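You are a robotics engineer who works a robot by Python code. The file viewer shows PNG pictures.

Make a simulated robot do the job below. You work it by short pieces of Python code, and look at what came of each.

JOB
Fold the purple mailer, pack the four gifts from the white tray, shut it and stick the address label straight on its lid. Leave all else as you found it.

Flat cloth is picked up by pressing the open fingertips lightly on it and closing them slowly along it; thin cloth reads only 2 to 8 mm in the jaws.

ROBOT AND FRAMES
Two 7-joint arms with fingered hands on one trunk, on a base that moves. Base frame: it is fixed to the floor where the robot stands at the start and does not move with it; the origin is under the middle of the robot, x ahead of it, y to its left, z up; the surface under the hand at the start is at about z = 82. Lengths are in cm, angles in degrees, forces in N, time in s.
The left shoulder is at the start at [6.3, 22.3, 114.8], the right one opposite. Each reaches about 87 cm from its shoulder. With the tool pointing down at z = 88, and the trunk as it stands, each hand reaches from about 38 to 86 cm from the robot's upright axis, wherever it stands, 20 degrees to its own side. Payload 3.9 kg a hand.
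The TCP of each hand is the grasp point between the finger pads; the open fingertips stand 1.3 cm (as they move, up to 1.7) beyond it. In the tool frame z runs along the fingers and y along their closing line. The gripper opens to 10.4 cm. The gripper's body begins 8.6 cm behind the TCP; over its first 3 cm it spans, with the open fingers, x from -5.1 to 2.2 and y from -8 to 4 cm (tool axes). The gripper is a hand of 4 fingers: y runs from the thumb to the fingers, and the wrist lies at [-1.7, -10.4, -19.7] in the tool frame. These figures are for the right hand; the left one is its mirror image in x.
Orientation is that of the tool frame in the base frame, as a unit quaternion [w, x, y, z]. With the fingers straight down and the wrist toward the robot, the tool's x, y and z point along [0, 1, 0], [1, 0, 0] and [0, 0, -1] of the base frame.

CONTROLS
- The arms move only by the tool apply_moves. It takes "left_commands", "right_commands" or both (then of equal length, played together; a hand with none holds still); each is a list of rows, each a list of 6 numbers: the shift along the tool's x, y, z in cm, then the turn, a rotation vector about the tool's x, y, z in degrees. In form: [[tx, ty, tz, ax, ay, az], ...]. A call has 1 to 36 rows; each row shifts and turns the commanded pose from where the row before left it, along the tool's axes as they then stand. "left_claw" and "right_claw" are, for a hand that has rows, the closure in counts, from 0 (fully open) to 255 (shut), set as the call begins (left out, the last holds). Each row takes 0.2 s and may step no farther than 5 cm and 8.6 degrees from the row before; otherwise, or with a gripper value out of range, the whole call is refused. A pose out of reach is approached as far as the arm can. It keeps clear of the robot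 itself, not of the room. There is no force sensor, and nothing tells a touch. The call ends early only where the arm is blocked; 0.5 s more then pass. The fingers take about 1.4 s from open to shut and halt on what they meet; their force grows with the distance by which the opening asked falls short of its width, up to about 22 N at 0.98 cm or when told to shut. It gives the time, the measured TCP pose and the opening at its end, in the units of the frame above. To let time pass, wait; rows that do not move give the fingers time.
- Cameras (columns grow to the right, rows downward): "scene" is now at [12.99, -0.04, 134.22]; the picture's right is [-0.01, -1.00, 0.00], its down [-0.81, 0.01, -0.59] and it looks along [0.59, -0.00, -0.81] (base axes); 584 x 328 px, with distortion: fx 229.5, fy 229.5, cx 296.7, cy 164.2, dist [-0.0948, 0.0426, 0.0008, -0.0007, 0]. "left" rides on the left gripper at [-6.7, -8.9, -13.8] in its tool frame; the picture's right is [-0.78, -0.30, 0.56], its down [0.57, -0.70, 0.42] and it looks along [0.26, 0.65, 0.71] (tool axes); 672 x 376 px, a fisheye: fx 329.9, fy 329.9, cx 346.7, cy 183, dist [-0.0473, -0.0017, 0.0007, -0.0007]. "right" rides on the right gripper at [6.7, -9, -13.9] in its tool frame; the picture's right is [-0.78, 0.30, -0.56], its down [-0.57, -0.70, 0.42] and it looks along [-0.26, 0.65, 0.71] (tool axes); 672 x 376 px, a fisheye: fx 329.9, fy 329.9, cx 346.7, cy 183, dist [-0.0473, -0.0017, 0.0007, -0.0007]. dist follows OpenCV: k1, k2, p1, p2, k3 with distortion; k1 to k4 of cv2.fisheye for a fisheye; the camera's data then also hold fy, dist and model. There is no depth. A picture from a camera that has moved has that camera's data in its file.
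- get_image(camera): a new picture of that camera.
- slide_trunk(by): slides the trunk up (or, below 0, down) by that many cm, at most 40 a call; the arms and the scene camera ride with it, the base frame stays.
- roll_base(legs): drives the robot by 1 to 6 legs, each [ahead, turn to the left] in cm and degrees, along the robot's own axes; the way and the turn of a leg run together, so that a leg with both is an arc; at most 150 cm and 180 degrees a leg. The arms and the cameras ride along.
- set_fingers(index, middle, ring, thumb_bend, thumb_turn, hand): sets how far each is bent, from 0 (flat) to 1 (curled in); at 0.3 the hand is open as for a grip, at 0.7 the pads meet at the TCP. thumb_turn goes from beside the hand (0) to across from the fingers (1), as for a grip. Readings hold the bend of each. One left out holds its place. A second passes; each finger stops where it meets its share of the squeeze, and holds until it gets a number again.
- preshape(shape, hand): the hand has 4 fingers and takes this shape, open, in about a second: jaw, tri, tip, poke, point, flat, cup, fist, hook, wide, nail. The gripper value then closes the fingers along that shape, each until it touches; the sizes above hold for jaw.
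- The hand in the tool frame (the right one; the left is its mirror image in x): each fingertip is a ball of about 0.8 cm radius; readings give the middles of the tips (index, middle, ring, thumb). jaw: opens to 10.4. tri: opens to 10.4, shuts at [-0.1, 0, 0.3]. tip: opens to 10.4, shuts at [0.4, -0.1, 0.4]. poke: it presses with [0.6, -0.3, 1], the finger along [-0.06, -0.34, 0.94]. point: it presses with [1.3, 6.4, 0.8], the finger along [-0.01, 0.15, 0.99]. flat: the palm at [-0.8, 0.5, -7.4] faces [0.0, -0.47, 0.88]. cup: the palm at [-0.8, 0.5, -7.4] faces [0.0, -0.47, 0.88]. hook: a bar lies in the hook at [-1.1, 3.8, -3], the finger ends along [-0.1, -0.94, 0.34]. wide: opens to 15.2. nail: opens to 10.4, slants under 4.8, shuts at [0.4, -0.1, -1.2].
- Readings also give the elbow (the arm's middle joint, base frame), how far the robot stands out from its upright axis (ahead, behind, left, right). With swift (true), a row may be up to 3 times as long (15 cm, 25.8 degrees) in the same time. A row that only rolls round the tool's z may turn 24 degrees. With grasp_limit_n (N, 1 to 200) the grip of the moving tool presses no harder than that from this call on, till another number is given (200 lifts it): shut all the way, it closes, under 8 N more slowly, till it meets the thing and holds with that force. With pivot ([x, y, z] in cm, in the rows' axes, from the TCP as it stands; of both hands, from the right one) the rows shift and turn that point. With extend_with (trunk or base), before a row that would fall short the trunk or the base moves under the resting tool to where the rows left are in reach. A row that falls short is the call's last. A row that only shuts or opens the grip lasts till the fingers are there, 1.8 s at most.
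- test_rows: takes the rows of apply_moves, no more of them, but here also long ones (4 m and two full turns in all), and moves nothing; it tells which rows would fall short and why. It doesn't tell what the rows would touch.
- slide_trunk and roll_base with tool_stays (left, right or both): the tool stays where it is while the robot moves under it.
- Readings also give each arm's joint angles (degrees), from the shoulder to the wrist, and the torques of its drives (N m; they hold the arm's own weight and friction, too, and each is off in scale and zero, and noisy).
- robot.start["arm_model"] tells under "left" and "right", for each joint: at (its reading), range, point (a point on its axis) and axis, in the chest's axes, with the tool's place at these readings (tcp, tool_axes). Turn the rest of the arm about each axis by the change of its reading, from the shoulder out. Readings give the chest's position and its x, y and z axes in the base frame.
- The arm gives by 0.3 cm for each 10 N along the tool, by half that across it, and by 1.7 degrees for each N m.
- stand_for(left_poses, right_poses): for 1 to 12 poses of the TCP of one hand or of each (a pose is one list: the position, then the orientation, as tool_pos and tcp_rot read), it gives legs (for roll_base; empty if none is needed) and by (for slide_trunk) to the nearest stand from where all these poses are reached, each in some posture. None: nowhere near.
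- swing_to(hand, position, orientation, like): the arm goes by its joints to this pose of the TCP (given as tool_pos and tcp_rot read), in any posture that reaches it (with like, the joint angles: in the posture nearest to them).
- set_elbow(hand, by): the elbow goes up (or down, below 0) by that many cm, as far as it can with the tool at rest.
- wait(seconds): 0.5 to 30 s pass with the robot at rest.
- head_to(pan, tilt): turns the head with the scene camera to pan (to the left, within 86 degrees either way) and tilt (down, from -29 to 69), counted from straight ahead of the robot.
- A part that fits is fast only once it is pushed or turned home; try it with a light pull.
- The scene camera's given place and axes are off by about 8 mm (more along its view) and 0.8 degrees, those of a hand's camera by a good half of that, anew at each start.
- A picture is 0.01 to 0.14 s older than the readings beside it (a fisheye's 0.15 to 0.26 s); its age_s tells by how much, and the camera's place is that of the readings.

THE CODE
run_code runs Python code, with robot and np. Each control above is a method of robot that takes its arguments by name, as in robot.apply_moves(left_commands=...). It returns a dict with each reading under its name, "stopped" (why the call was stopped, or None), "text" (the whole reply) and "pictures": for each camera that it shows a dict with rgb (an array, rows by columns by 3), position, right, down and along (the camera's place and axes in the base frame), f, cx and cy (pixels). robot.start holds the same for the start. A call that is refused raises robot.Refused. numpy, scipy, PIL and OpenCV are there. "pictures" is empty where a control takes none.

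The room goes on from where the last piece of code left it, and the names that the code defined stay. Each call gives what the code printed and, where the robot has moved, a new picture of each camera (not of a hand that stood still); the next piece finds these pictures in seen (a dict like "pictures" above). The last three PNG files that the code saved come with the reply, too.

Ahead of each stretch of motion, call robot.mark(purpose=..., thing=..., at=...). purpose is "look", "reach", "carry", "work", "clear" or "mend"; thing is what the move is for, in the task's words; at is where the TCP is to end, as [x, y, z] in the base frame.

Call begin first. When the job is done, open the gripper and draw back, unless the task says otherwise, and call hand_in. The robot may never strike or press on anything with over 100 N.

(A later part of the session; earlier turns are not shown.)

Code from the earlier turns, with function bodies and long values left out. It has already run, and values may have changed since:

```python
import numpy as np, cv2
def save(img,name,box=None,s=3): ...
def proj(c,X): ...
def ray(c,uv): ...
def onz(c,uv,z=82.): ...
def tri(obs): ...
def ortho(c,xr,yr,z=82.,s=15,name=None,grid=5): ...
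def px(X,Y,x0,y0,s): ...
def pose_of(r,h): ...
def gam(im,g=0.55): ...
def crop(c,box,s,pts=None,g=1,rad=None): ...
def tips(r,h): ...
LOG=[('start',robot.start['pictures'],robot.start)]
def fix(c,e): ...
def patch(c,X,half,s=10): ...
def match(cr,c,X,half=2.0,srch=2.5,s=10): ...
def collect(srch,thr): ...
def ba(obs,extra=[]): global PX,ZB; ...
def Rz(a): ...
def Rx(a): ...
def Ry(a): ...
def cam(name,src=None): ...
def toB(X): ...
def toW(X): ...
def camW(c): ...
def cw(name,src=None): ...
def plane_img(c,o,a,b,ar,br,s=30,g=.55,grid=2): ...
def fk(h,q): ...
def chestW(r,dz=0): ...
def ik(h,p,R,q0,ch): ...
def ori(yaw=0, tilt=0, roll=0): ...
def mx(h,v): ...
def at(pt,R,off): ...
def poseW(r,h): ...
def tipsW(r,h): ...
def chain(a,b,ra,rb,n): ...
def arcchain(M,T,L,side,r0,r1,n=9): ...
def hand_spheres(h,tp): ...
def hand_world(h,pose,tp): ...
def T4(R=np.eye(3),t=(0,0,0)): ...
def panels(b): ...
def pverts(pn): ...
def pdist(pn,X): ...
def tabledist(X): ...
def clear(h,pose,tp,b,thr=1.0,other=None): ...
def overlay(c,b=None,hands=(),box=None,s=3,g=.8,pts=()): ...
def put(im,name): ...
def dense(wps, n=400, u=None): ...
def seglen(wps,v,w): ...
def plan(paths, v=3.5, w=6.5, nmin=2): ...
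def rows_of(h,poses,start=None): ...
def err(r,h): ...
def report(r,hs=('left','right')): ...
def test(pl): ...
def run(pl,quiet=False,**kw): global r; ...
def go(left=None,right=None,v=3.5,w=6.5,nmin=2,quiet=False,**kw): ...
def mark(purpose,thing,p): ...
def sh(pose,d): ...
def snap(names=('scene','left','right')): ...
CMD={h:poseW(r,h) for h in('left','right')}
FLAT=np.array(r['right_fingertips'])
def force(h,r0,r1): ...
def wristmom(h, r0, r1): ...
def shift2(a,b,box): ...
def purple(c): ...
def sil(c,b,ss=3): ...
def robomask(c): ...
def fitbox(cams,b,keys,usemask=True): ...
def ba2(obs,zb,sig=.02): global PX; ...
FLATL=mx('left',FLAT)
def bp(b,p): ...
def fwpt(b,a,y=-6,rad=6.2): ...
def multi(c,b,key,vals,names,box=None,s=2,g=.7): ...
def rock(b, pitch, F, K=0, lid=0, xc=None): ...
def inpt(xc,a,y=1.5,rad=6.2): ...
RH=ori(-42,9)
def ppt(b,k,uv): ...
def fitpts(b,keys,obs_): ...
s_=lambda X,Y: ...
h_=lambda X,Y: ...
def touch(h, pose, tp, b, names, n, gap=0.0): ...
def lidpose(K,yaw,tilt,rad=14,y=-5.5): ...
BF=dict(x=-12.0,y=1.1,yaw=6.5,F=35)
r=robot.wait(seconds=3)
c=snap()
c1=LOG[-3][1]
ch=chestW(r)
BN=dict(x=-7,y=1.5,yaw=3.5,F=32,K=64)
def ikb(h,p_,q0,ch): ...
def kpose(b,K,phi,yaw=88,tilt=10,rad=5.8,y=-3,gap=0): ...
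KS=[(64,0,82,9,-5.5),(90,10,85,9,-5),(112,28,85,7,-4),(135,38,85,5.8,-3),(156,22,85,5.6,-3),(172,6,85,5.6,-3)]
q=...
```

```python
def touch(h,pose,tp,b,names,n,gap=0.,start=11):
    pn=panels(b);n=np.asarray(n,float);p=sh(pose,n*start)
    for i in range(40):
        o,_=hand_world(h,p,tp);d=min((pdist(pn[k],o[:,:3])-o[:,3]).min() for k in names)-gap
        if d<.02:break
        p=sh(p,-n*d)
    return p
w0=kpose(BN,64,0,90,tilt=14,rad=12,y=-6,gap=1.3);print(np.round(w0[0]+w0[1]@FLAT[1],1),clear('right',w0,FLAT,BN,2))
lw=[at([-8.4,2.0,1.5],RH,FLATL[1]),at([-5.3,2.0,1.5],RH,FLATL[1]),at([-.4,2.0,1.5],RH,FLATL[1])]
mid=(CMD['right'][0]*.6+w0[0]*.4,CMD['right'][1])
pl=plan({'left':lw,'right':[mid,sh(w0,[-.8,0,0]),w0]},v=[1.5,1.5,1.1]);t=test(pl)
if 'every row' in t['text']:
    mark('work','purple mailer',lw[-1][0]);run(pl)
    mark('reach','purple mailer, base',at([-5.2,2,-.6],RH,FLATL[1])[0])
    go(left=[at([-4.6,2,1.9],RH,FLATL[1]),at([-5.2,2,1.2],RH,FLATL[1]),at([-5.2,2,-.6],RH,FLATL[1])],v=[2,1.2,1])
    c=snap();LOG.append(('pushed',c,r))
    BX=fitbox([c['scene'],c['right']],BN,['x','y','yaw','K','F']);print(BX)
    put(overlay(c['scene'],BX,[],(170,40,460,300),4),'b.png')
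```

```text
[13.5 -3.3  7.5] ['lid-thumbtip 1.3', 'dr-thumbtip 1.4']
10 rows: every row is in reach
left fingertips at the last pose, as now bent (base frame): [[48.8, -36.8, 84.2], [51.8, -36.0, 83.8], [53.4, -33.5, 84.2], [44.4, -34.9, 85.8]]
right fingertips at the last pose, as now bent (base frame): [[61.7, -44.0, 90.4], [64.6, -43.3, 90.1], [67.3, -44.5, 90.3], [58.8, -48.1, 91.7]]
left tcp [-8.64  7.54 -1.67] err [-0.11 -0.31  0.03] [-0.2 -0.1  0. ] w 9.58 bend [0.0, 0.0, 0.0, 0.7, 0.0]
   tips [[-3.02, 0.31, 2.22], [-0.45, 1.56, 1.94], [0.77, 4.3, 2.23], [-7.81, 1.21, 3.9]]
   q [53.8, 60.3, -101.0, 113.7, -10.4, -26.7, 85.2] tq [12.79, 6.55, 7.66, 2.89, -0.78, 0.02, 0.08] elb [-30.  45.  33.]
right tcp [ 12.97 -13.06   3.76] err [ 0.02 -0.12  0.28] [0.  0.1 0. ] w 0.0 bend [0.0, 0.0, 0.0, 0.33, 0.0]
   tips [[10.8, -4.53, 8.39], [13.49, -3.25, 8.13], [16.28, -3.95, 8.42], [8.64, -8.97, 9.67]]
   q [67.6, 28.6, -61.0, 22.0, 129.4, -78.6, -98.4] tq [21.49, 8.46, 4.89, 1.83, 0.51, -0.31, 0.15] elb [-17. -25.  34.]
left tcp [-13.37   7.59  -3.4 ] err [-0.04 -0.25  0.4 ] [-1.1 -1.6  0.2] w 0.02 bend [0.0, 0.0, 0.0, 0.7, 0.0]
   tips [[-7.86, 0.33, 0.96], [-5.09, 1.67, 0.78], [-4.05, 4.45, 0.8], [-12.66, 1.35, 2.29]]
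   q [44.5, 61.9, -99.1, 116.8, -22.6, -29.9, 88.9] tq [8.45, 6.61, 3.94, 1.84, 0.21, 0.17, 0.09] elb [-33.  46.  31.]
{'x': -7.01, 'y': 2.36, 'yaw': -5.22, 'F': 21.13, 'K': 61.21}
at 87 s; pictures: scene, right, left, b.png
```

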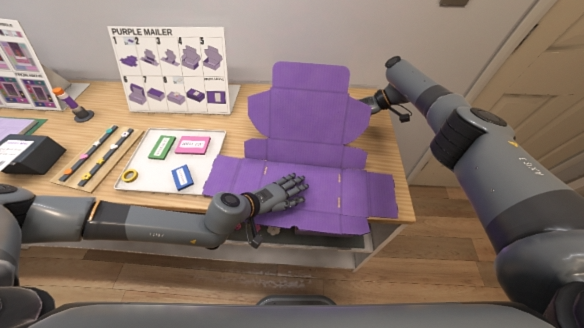

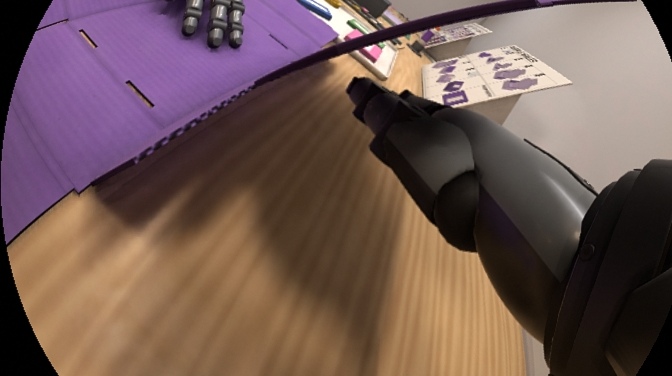

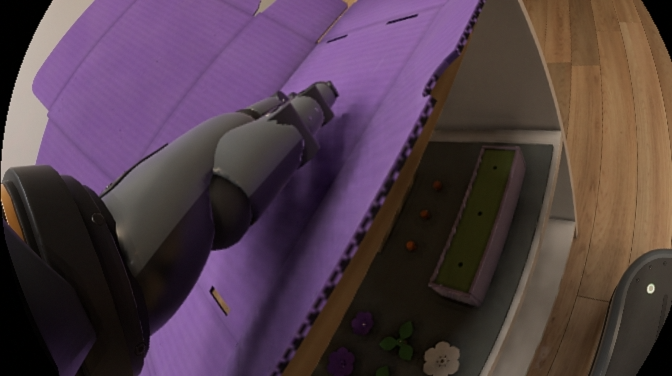

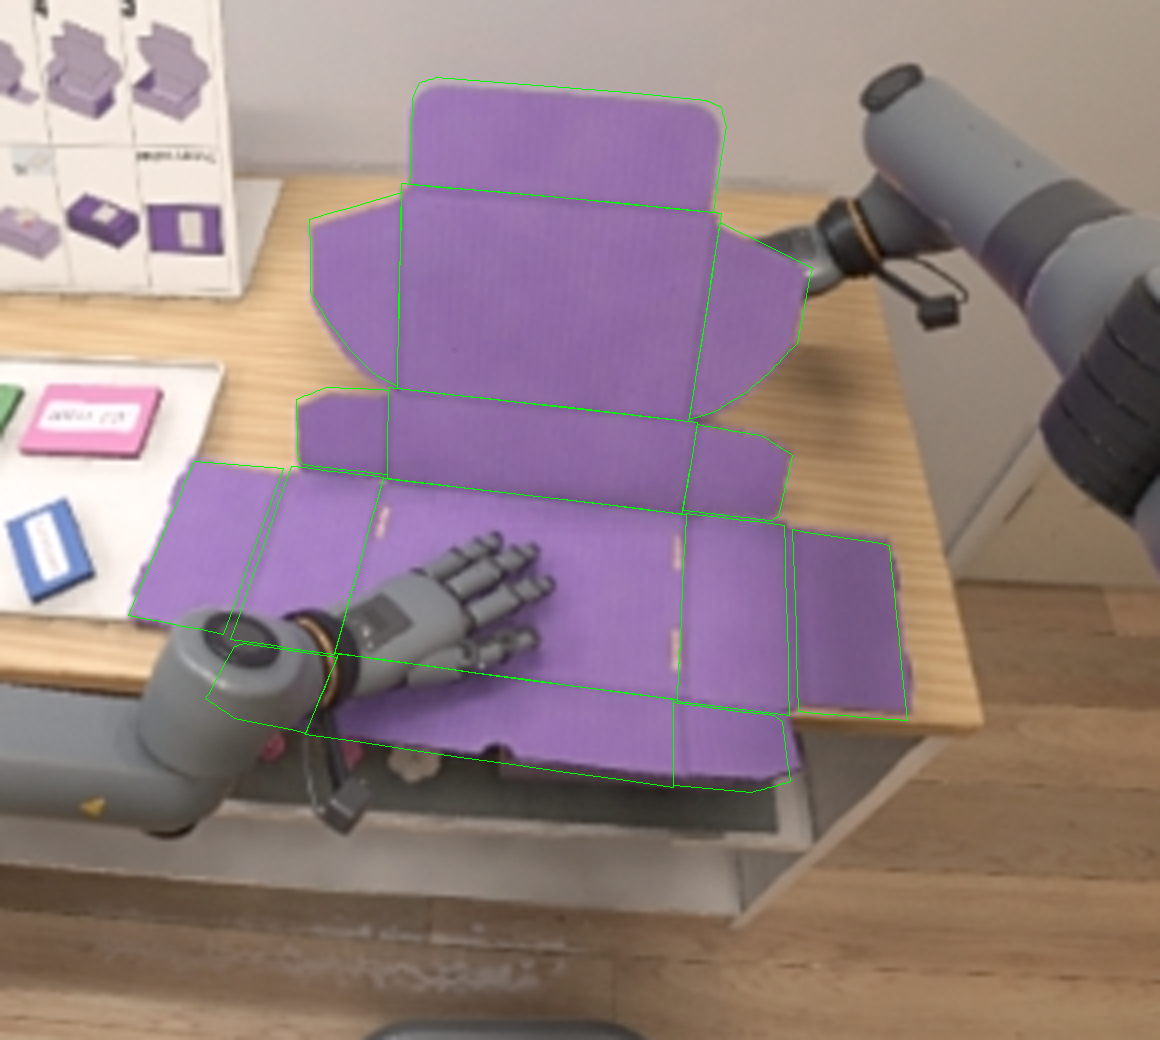

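```python
A=LOG[-2][1]['scene'];B=c['scene']
for nm,bx in[('tray far',(140,122,228,142)),('tray left',(110,150,140,195)),('pink',(172,133,212,158)),('card',(150,60,230,110))]: print(nm,shift2(A,B,bx))
put(np.vstack([crop(A,(170,125,280,215),6),crop(B,(170,125,280,215),6)]),'a.png')
put(overlay(c['left'],dict(BX,F=32),[],None,2),'c.png')
put(overlay(c['right'],dict(BX,F=32),[],None,2),'b.png')
```

```text
tray far (array([ 0.152, -0.151], dtype=float32), 0.9742)
tray left (array([ 0.095, -0.127], dtype=float32), 0.9896)
pink (array([ 0.138, -0.146], dtype=float32), 0.9702)
card (array([ 0.155, -0.168], dtype=float32), 0.9929)
at 87 s; pictures: a.png, c.png, b.png
```

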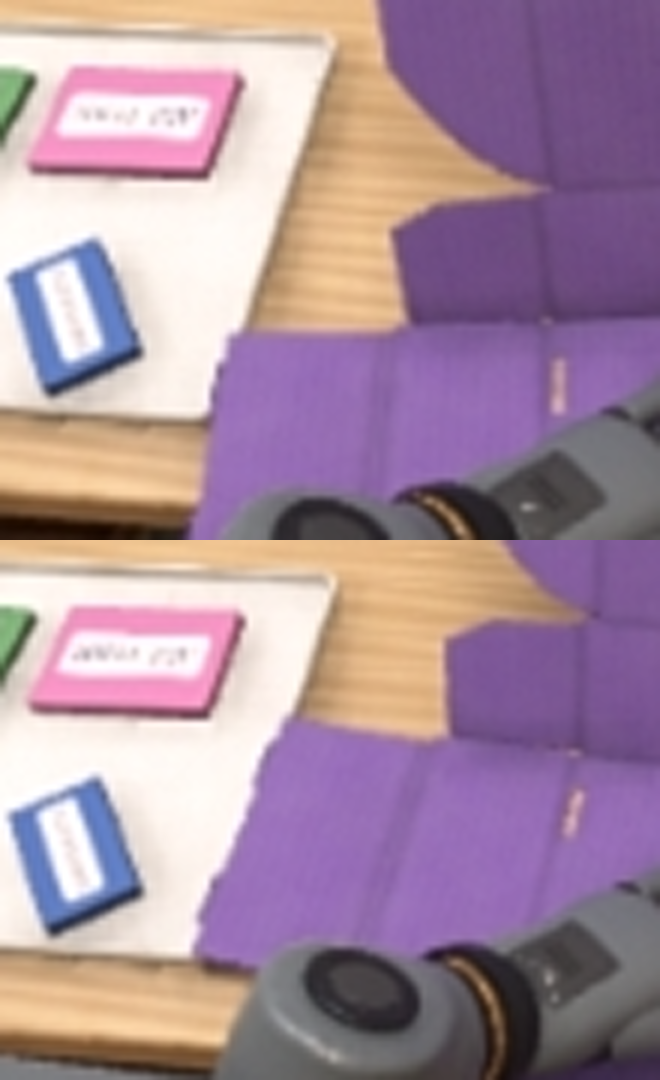

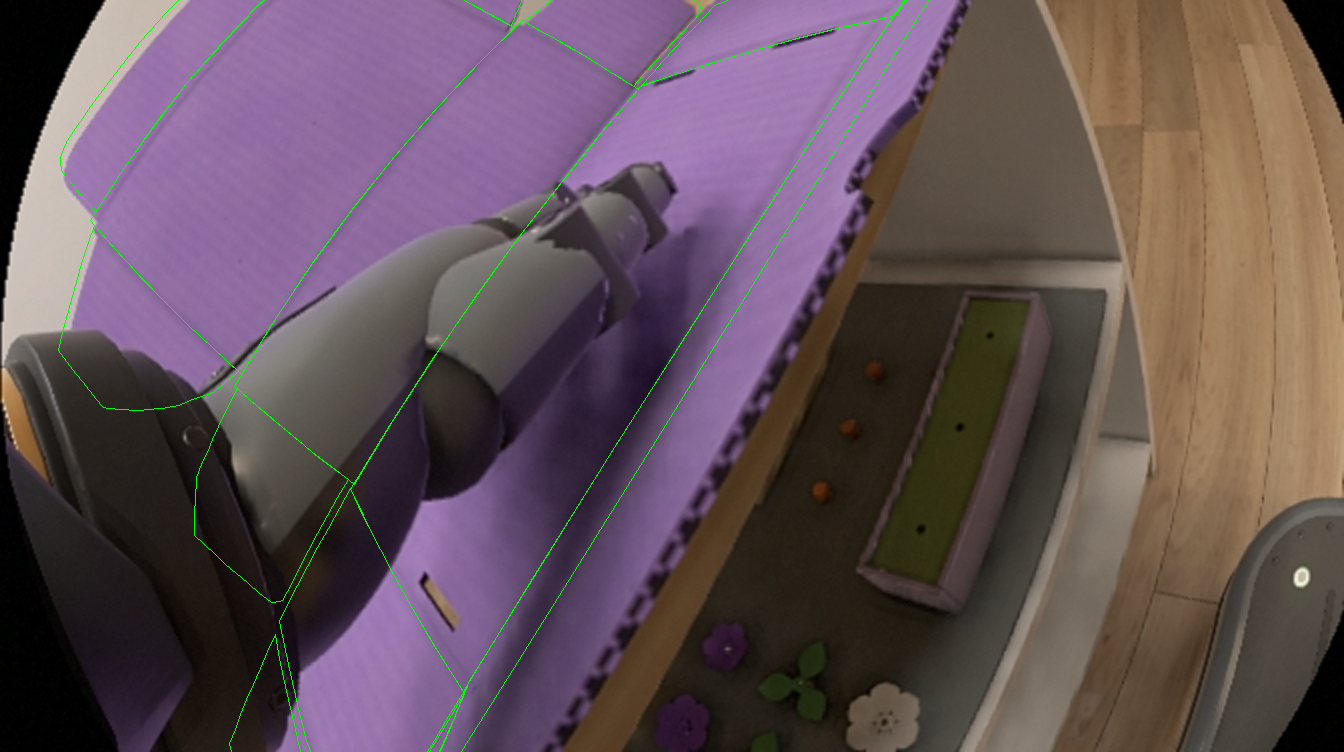

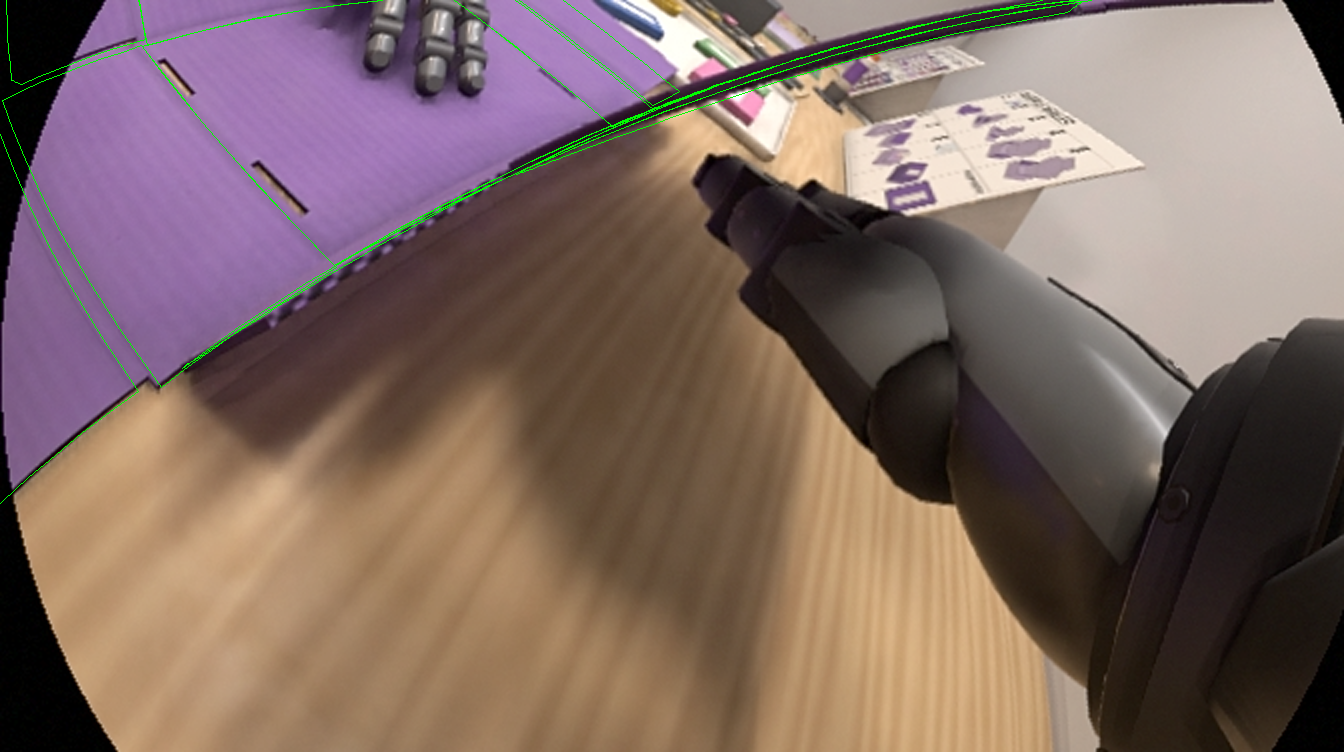

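```python
BF=dict(x=-7.0,y=2.35,yaw=-5.2,F=27,K=62)
KS=[(66,0,92,12,-6),(90,10,90,10,-5),(112,28,87,7.2,-4),(127,36,86,6,-3),(138,36,86,5.7,-3),(156,22,86,5.6,-3),(172,6,86,5.6,-3)]
KW=[];q=r['right_joint angles'];Lh=hand_world('left',poseW(r,'left'),r['left_fingertips'])
for K,phi,yaw,rad,y in KS:
    p_=kpose(BF,K,phi,yaw,rad=rad,y=y);KW.append(p_);q,e,pts=ikb('right',p_,q,ch)
    print(K,np.round(p_[0]+p_[1]@FLAT[1],1),clear('right',p_,FLAT,dict(BF,K=K),.8),np.round(q),round(e,2),[x for x in clear('left',poseW(r,'left'),r['left_fingertips'],dict(BF,K=K),.8) if not x.startswith(('base','table'))])
RH2=ori(-55,9)
lw=[at(bp(BF,[1.6,.2,1.7]),RH,FLATL[1]),at(bp(BF,[-1,8,2.8]),RH,FLATL[1]),at(bp(BF,[-3.5,18,4.4]),ori(-48,9),FLATL[1]),at(bp(BF,[-5,25,6.5]),RH2,FLATL[1])]
pl2=plan({'left':lw},v=[1.2,2.5,3,3])
for p_ in pl2['left'][1::2]: print(clear('left',p_,FLATL,dict(BF,K=138,ol=5),.8))
print(clear('left',lw[-1],FLATL,dict(BF,K=172),2),clear('left',lw[-1],FLATL,dict(BF,K=158),2))
test(pl2);t=test(plan({'right':KW},v=1.5))
```

```text
66 [11.  -5.3  8.5] ['lid-thumbtip 0.1', 'dr-thumbtip 0.0'] [ 56.  52. -60.  67. 123. -61. -76.] 0.0 []
90 [ 6.  -3.9 10.1] ['lid-thumbtip 0.0', 'dr-thumb 0.3'] [ 47.  57. -51.  83. 118. -65. -59.] 0.0 []
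112 [ 0.3 -2.3  7.7] ['lid-thumbtip 0.0', 'dr-thumb 0.2'] [ 40.  55. -45.  87. 117. -72. -45.] 0.0 []
127 [-2.1 -1.1  5.5] ['K-middletip 0.2', 'lid-indextip 0.0'] [ 36.  51. -43.  86. 116. -76. -39.] 0.0 []
138 [-2.9 -1.   4.6] ['K-middletip 0.0', 'lid-indextip 0.4'] [ 33.  50. -41.  88. 113. -76. -39.] 0.0 []
156 [-4.  -0.9  3.2] ['K-middletip 0.0', 'lid-indextip 0.6'] [ 25.  53. -39.  99. 103. -65. -43.] 0.0 ['K-ring 0.1', 'lid-wrist -3.1', 'tuck-wrist -2.6', 'dl-wrist -2.7']
172 [-4.7 -0.9  1.8] ['K-middletip 0.0', 'lid-indextip 0.6'] [ 17.  56. -39. 109.  91. -53. -48.] 0.0 ['K-middle -0.8', 'lid-thumb -0.8']
['base-middletip 0.4', 'table-middletip 0.6']
[]
[]
[]
[]
[]
[] []
13 rows: every row is in reach
left fingertips at the last pose, as now bent (base frame): [[44.1, -9.3, 89.2], [47.2, -9.2, 89.1], [49.3, -7.0, 89.1], [40.2, -6.4, 90.7]]
22 rows: every row is in reach
right fingertips at the last pose, as now bent (base frame): [[44.3, -37.8, 84.9], [47.2, -37.7, 84.3], [49.6, -39.5, 84.3], [40.8, -41.1, 86.8]]
at 87 s; pictures: scene
```

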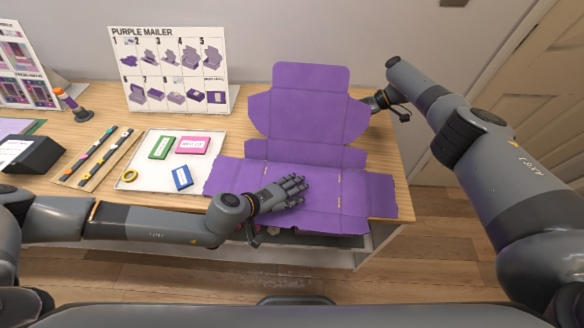

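```python
KW[4]=kpose(BF,143,33,86,rad=5.6,y=-3)
mark('work','purple mailer, back wall',KW[4][0])
go(right=KW[:5],v=[2,2,1.6,1.2,1.0])
c1=snap(('scene','right'));print(r['right_fingertips'])
mark('clear','purple mailer, base',lw[-1][0])
run(pl2)
c=snap();LOG.append(('K143',c,r))
put(overlay(c1['right'],dict(BF,K=143),[],None,2),'a.png')
put(overlay(c['right'],dict(BF,K=143),[],None,2),'c.png')
put(overlay(c['scene'],dict(BF,K=143),[],(170,40,460,300),4),'b.png')
```

```text
right tcp [ -7.22 -10.5    2.51] err [ 0.22 -0.04  0.19] [ 0.3 -0.  -0.1] w 0.0 bend [0.0, 0.0, 0.0, 0.33, 0.0]
   tips [[-4.92, -1.56, 6.76], [-2.78, -0.94, 4.65], [-0.45, -2.18, 3.49], [-6.85, -5.51, 9.25]]
   q [56.9, 61.5, -77.3, 87.7, 140.6, -58.1, -53.9] tq [14.97, 8.03, 9.65, 0.71, 0.3, -0.27, -0.02] elb [-24. -40.  36.]
[[1.7, 9.65, -2.69], [-1.12, 10.53, -1.88], [-3.86, 9.76, -2.37], [4.08, 5.65, -4.67]]
left tcp [-16.37  34.95   3.19] err [-0.05 -0.27 -0.11] [-0.1 -0.2 -0.3] w 0.02 bend [0.0, 0.0, 0.0, 0.7, 0.0]
   tips [[-12.58, 26.52, 7.18], [-9.66, 27.29, 6.78], [-7.98, 29.62, 7.11], [-17.04, 28.59, 8.75]]
   q [-15.3, 95.1, -31.1, 108.6, -23.5, 28.8, 73.2] tq [6.38, 12.47, 7.54, 0.91, 0.63, 0.2, 0.05] elb [-51.  53.  41.]
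at 94 s; pictures: scene, right, left, a.png, c.png, b.png
```

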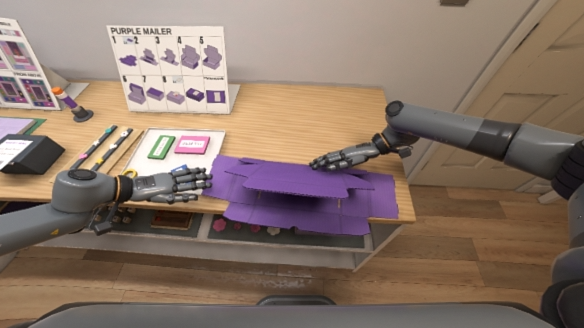

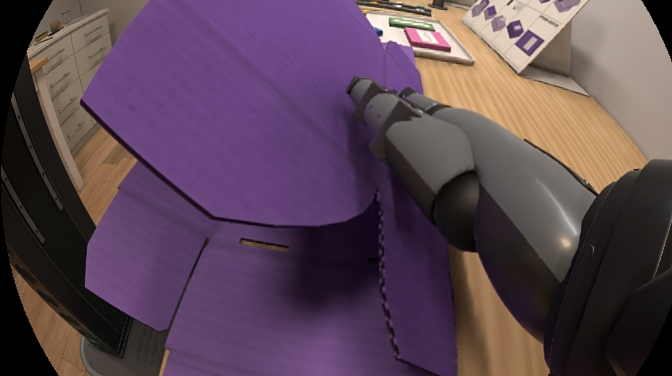

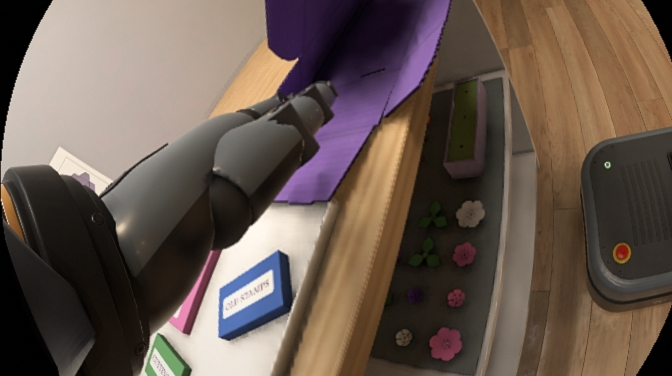

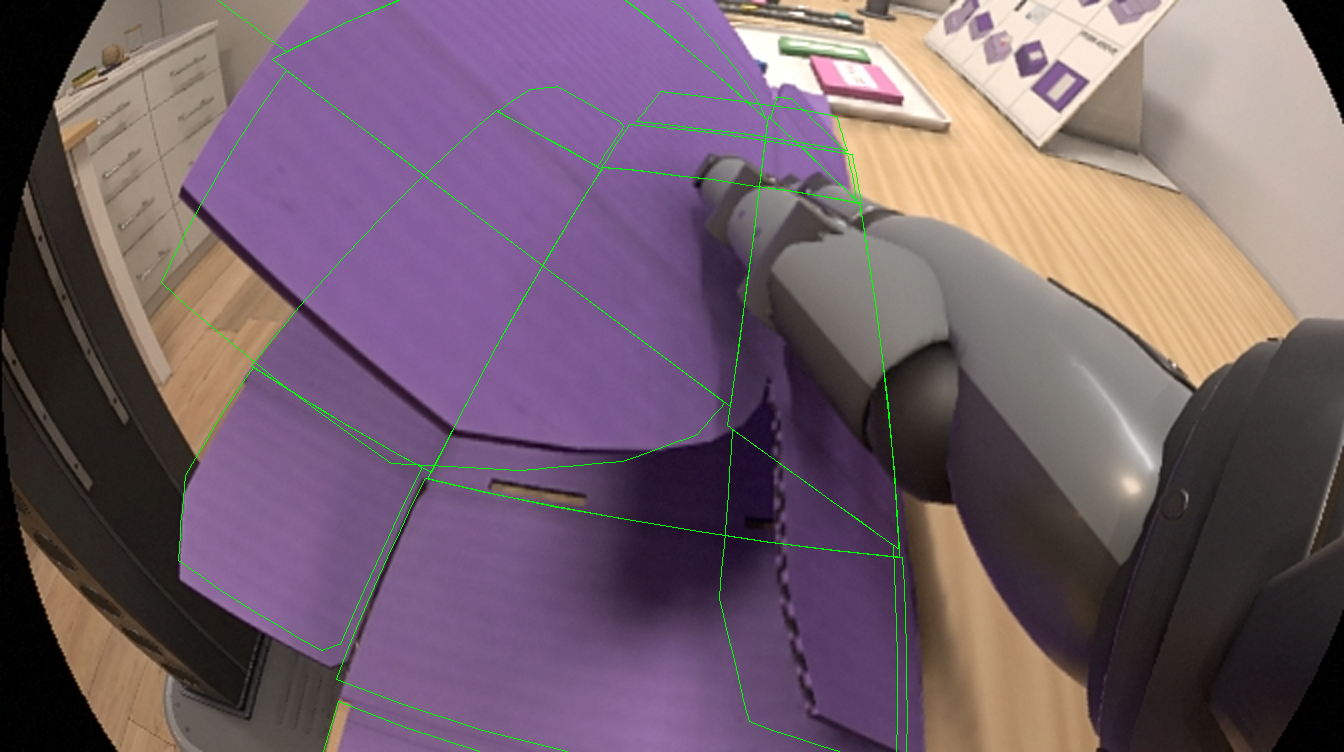

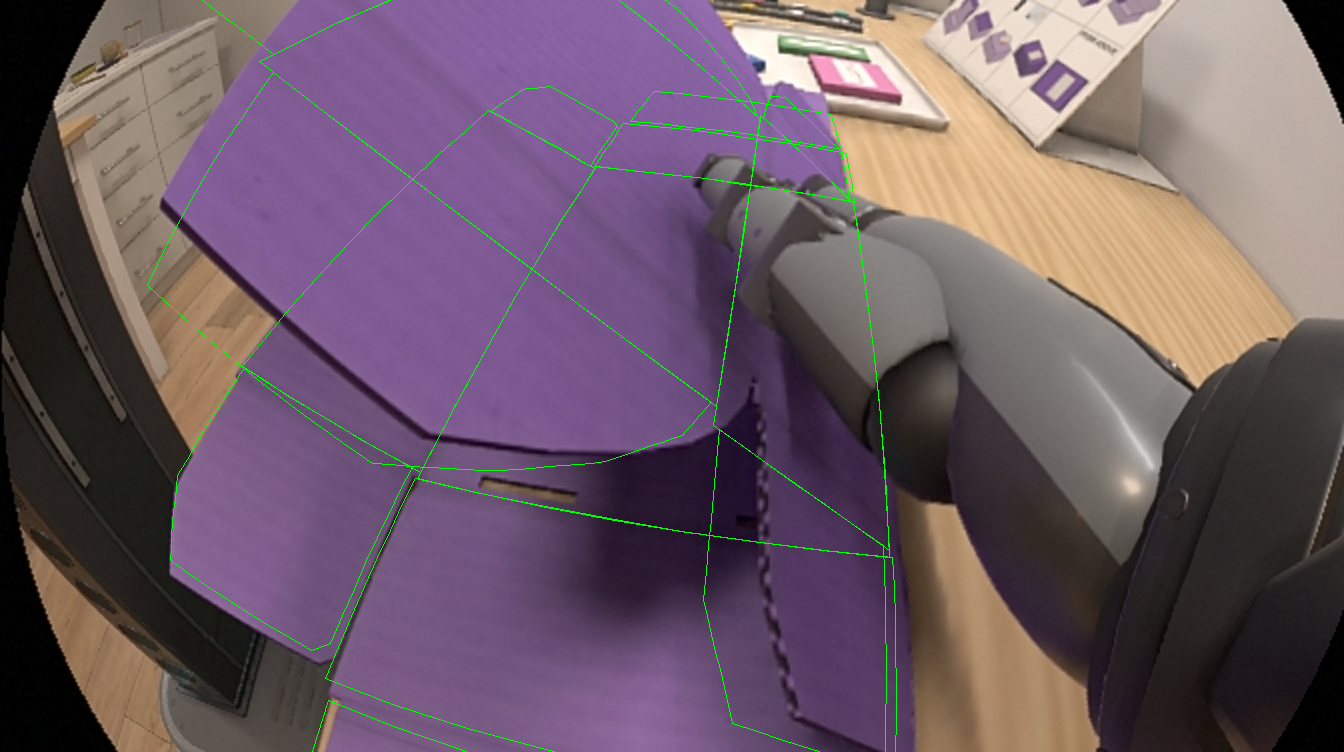

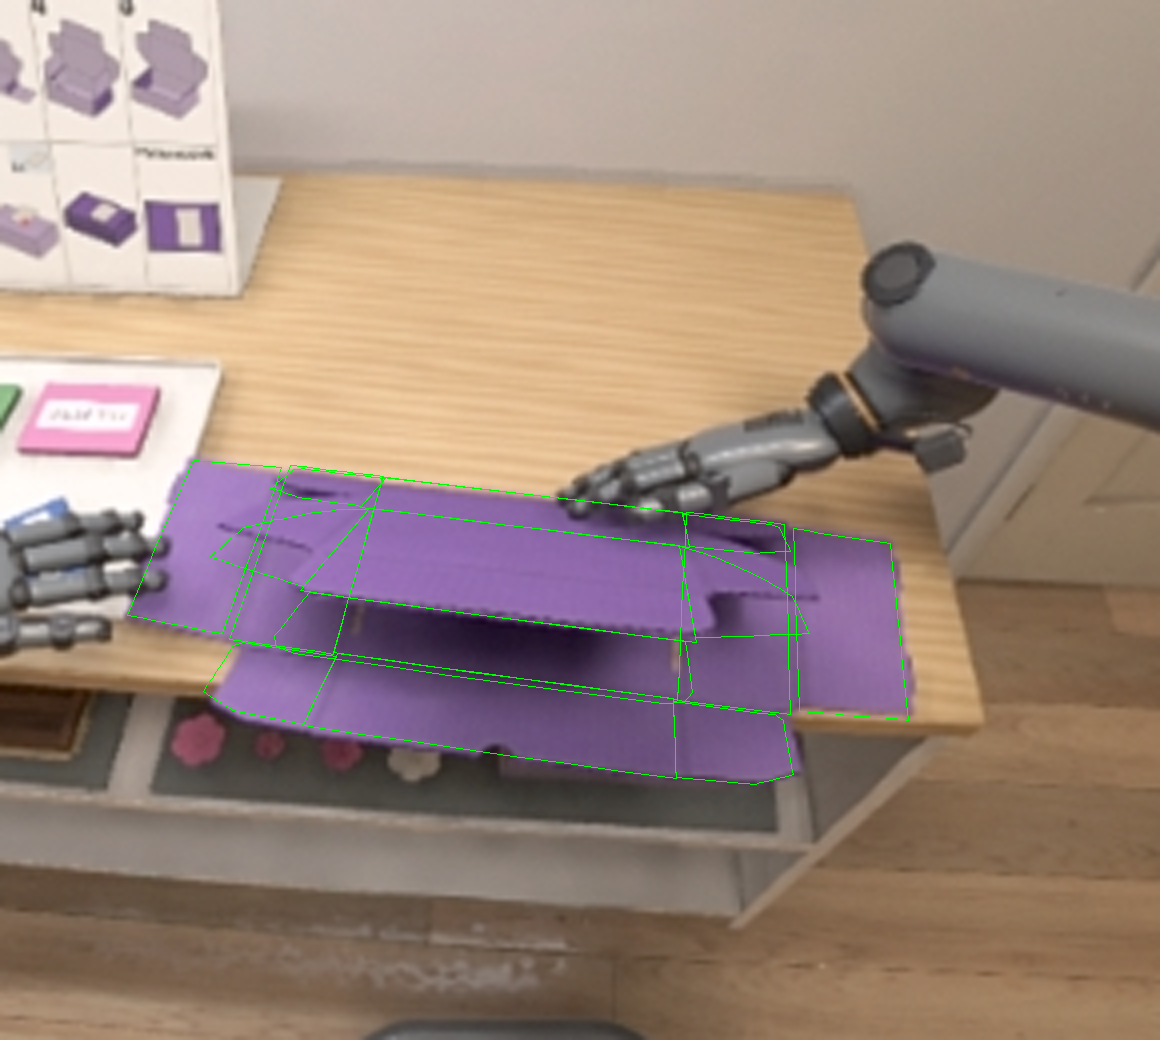

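```python
mark('work','purple mailer, back wall',KW[6][0]);ra=r
go(right=[sh(KW[5],[0,0,-.2]),sh(KW[6],[0,0,-.5])],v=.7);print(r['right_fingertips'],force('right',ra,r))
c=snap();LOG.append(('K172',c,r))
put(multi(c['right'],BF,'K',[150,158,166,174],['K','eKr','lid']),'c.png')
put(multi(c['left'],BF,'K',[150,158,166,174],['K','eKl','lid','dl'],(230,0,500,210),5),'a.png')
put(multi(c['scene'],BF,'K',[150,158,166,174],['K','lid','tuck'],(170,100,460,328),4),'b.png')
```

```text
right tcp [ -7.12 -10.24  -0.46] err [0.59 0.19 1.45] [ 3.   0.2 -1.2] w 0.01 bend [0.0, 0.0, 0.0, 0.33, 0.0]
   tips [[-6.62, -1.11, 4.69], [-3.83, -0.8, 3.49], [-1.26, -2.13, 3.48], [-9.81, -5.31, 5.73]]
   q [51.2, 70.4, -79.0, 106.7, 127.5, -29.8, -63.6] tq [4.1, 5.41, -0.49, 1.41, -1.49, -2.11, -1.13] elb [-28. -44.  37.]
[[1.7, 9.94, -2.91], [-1.12, 10.53, -1.88], [-3.86, 9.76, -2.37], [4.21, 5.52, -4.66]] [ 3.1 -0.6 26.5]
at 96 s; pictures: scene, right, c.png, a.png, b.png
```

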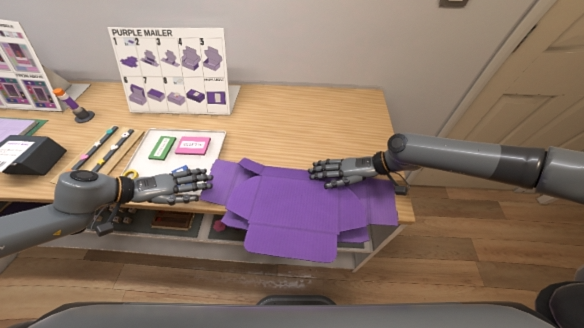

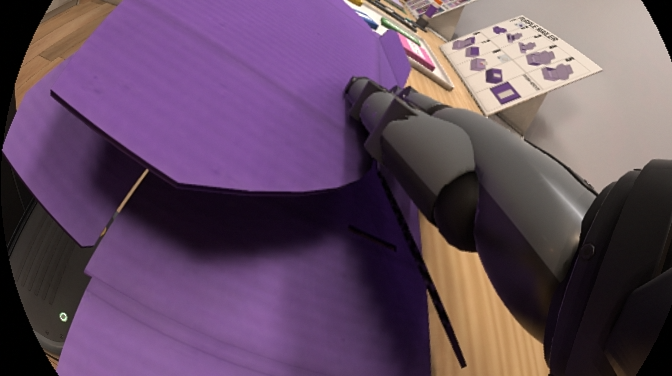

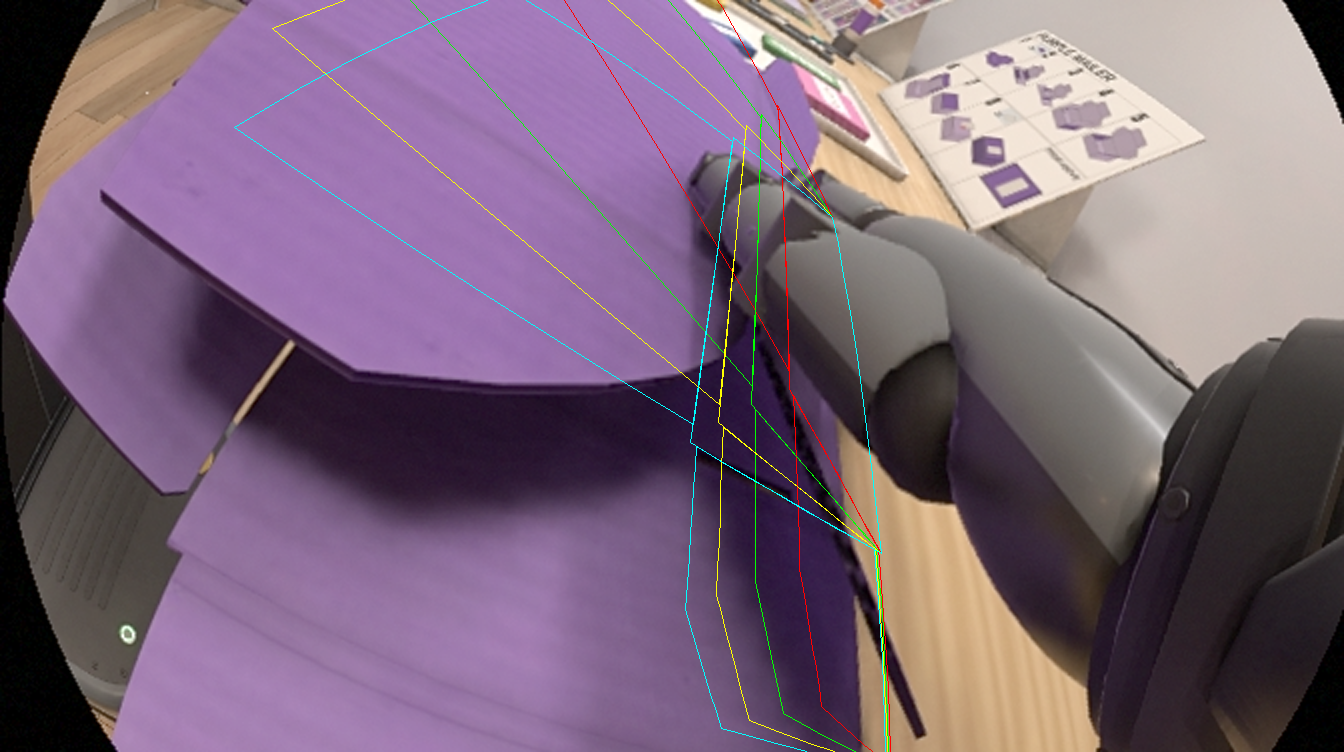

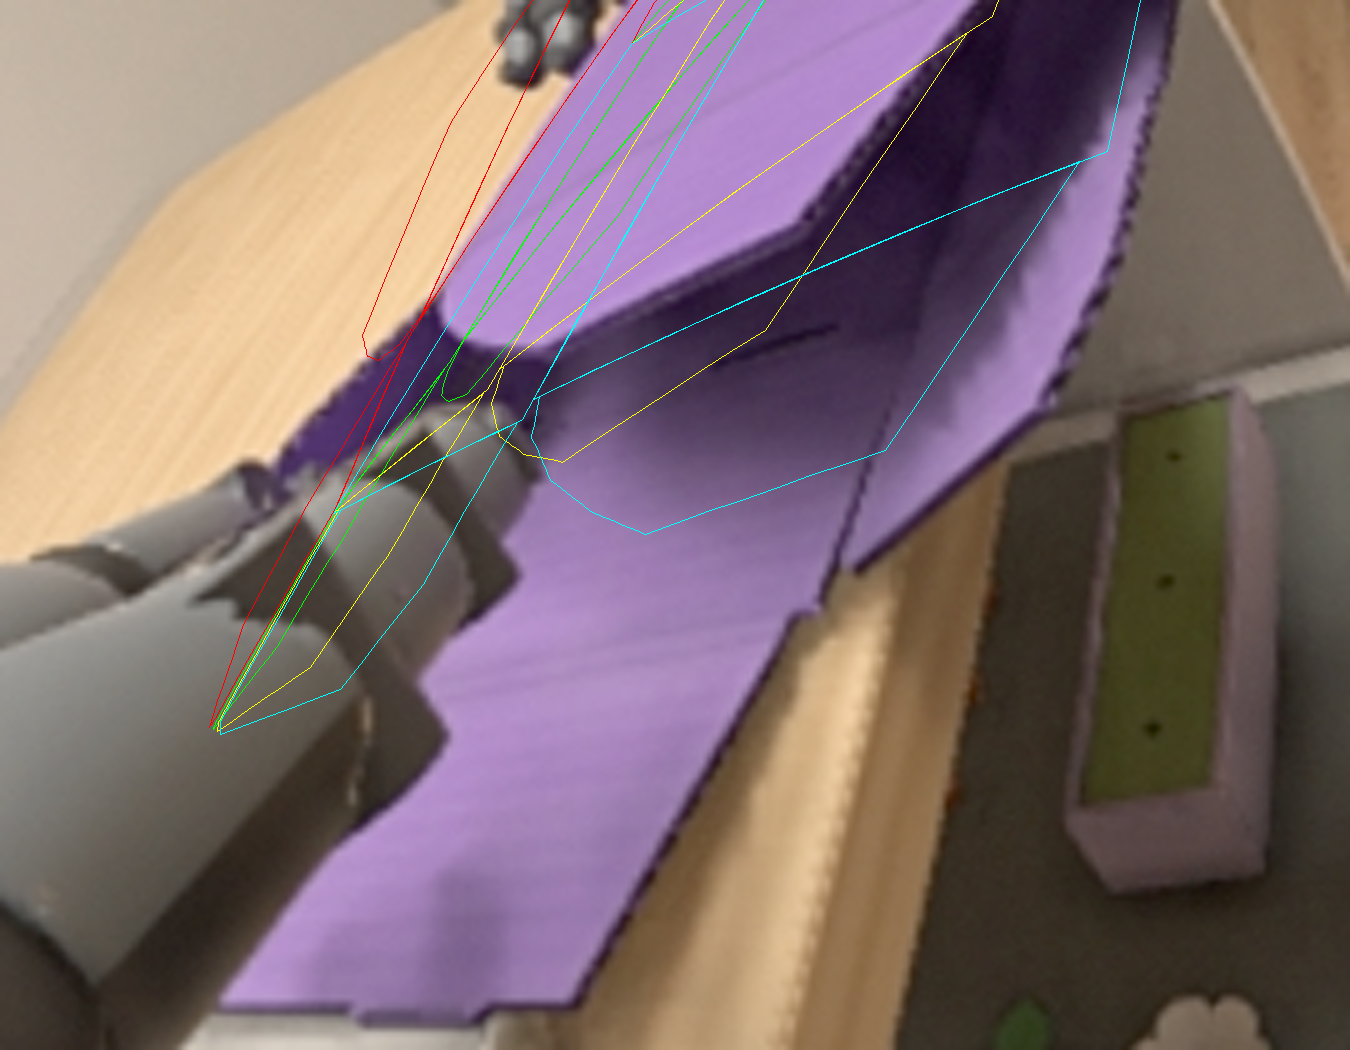

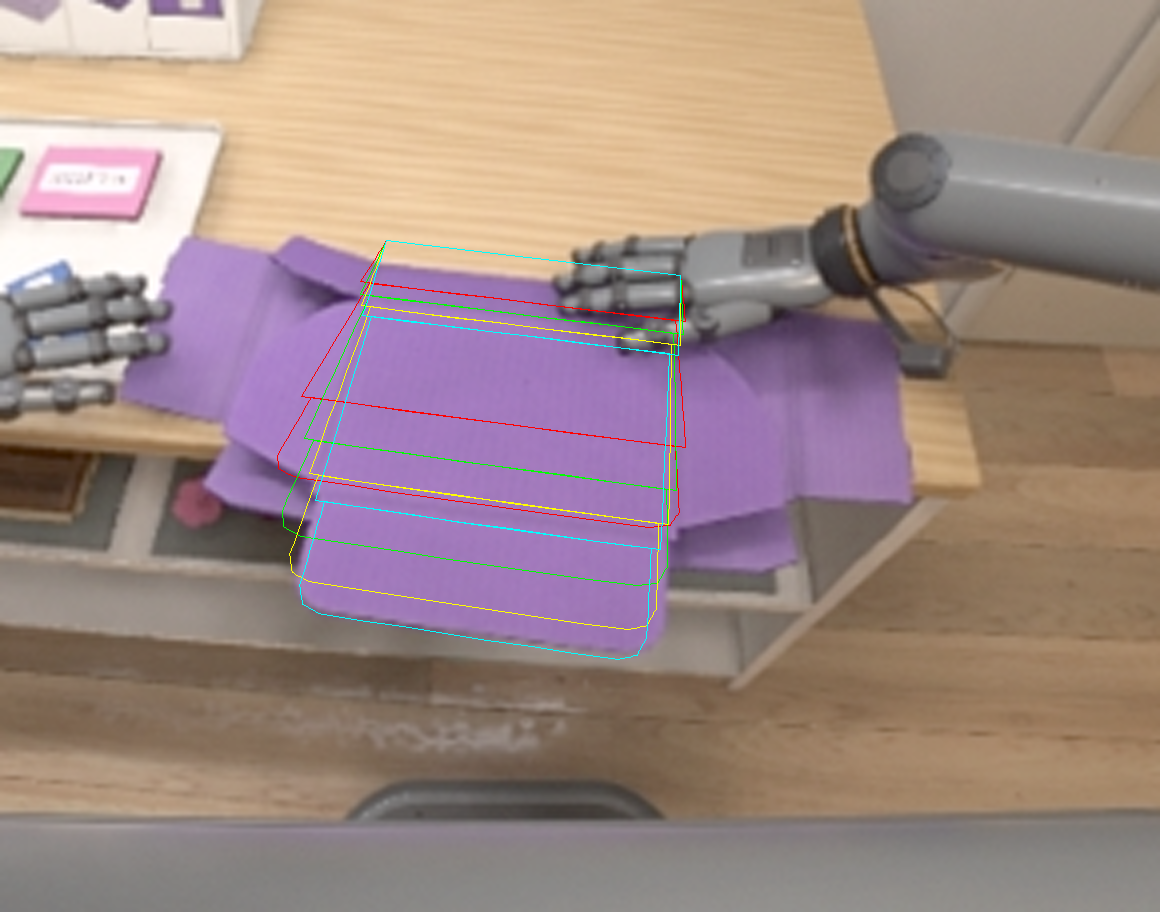

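```python
BF.update(x=-8.0,y=2.2)
mark('clear','purple mailer, back wall',KW[4][0])
go(right=[kpose(BF,156,22,86,rad=5.6,y=-3),kpose(BF,140,33,86,rad=6,y=-3)],v=1.0)
c=snap();LOG.append(('K140b',c,r))
put(overlay(c['right'],dict(BF,K=135),[],None,2),'c.png')
put(overlay(c['left'],dict(BF,K=135),[],(230,0,500,210),4),'a.png')
put(overlay(c['scene'],dict(BF,K=135),[],(170,100,460,328),4),'b.png')
```

```text
right tcp [ -8.36 -10.71   2.94] err [ 0.17 -0.11  0.16] [-0.3 -0.2 -0.1] w 0.01 bend [0.0, 0.0, 0.0, 0.33, 0.0]
   tips [[-6.21, -1.74, 6.97], [-3.94, -1.12, 5.0], [-1.6, -2.38, 3.85], [-8.16, -5.76, 9.68]]
   q [57.1, 64.0, -77.9, 92.1, 140.1, -56.4, -52.5] tq [14.93, 8.01, 10.44, 0.94, 0.5, -0.33, -0.04] elb [-25. -41.  36.]
at 99 s; pictures: scene, right, c.png, a.png, b.png
```

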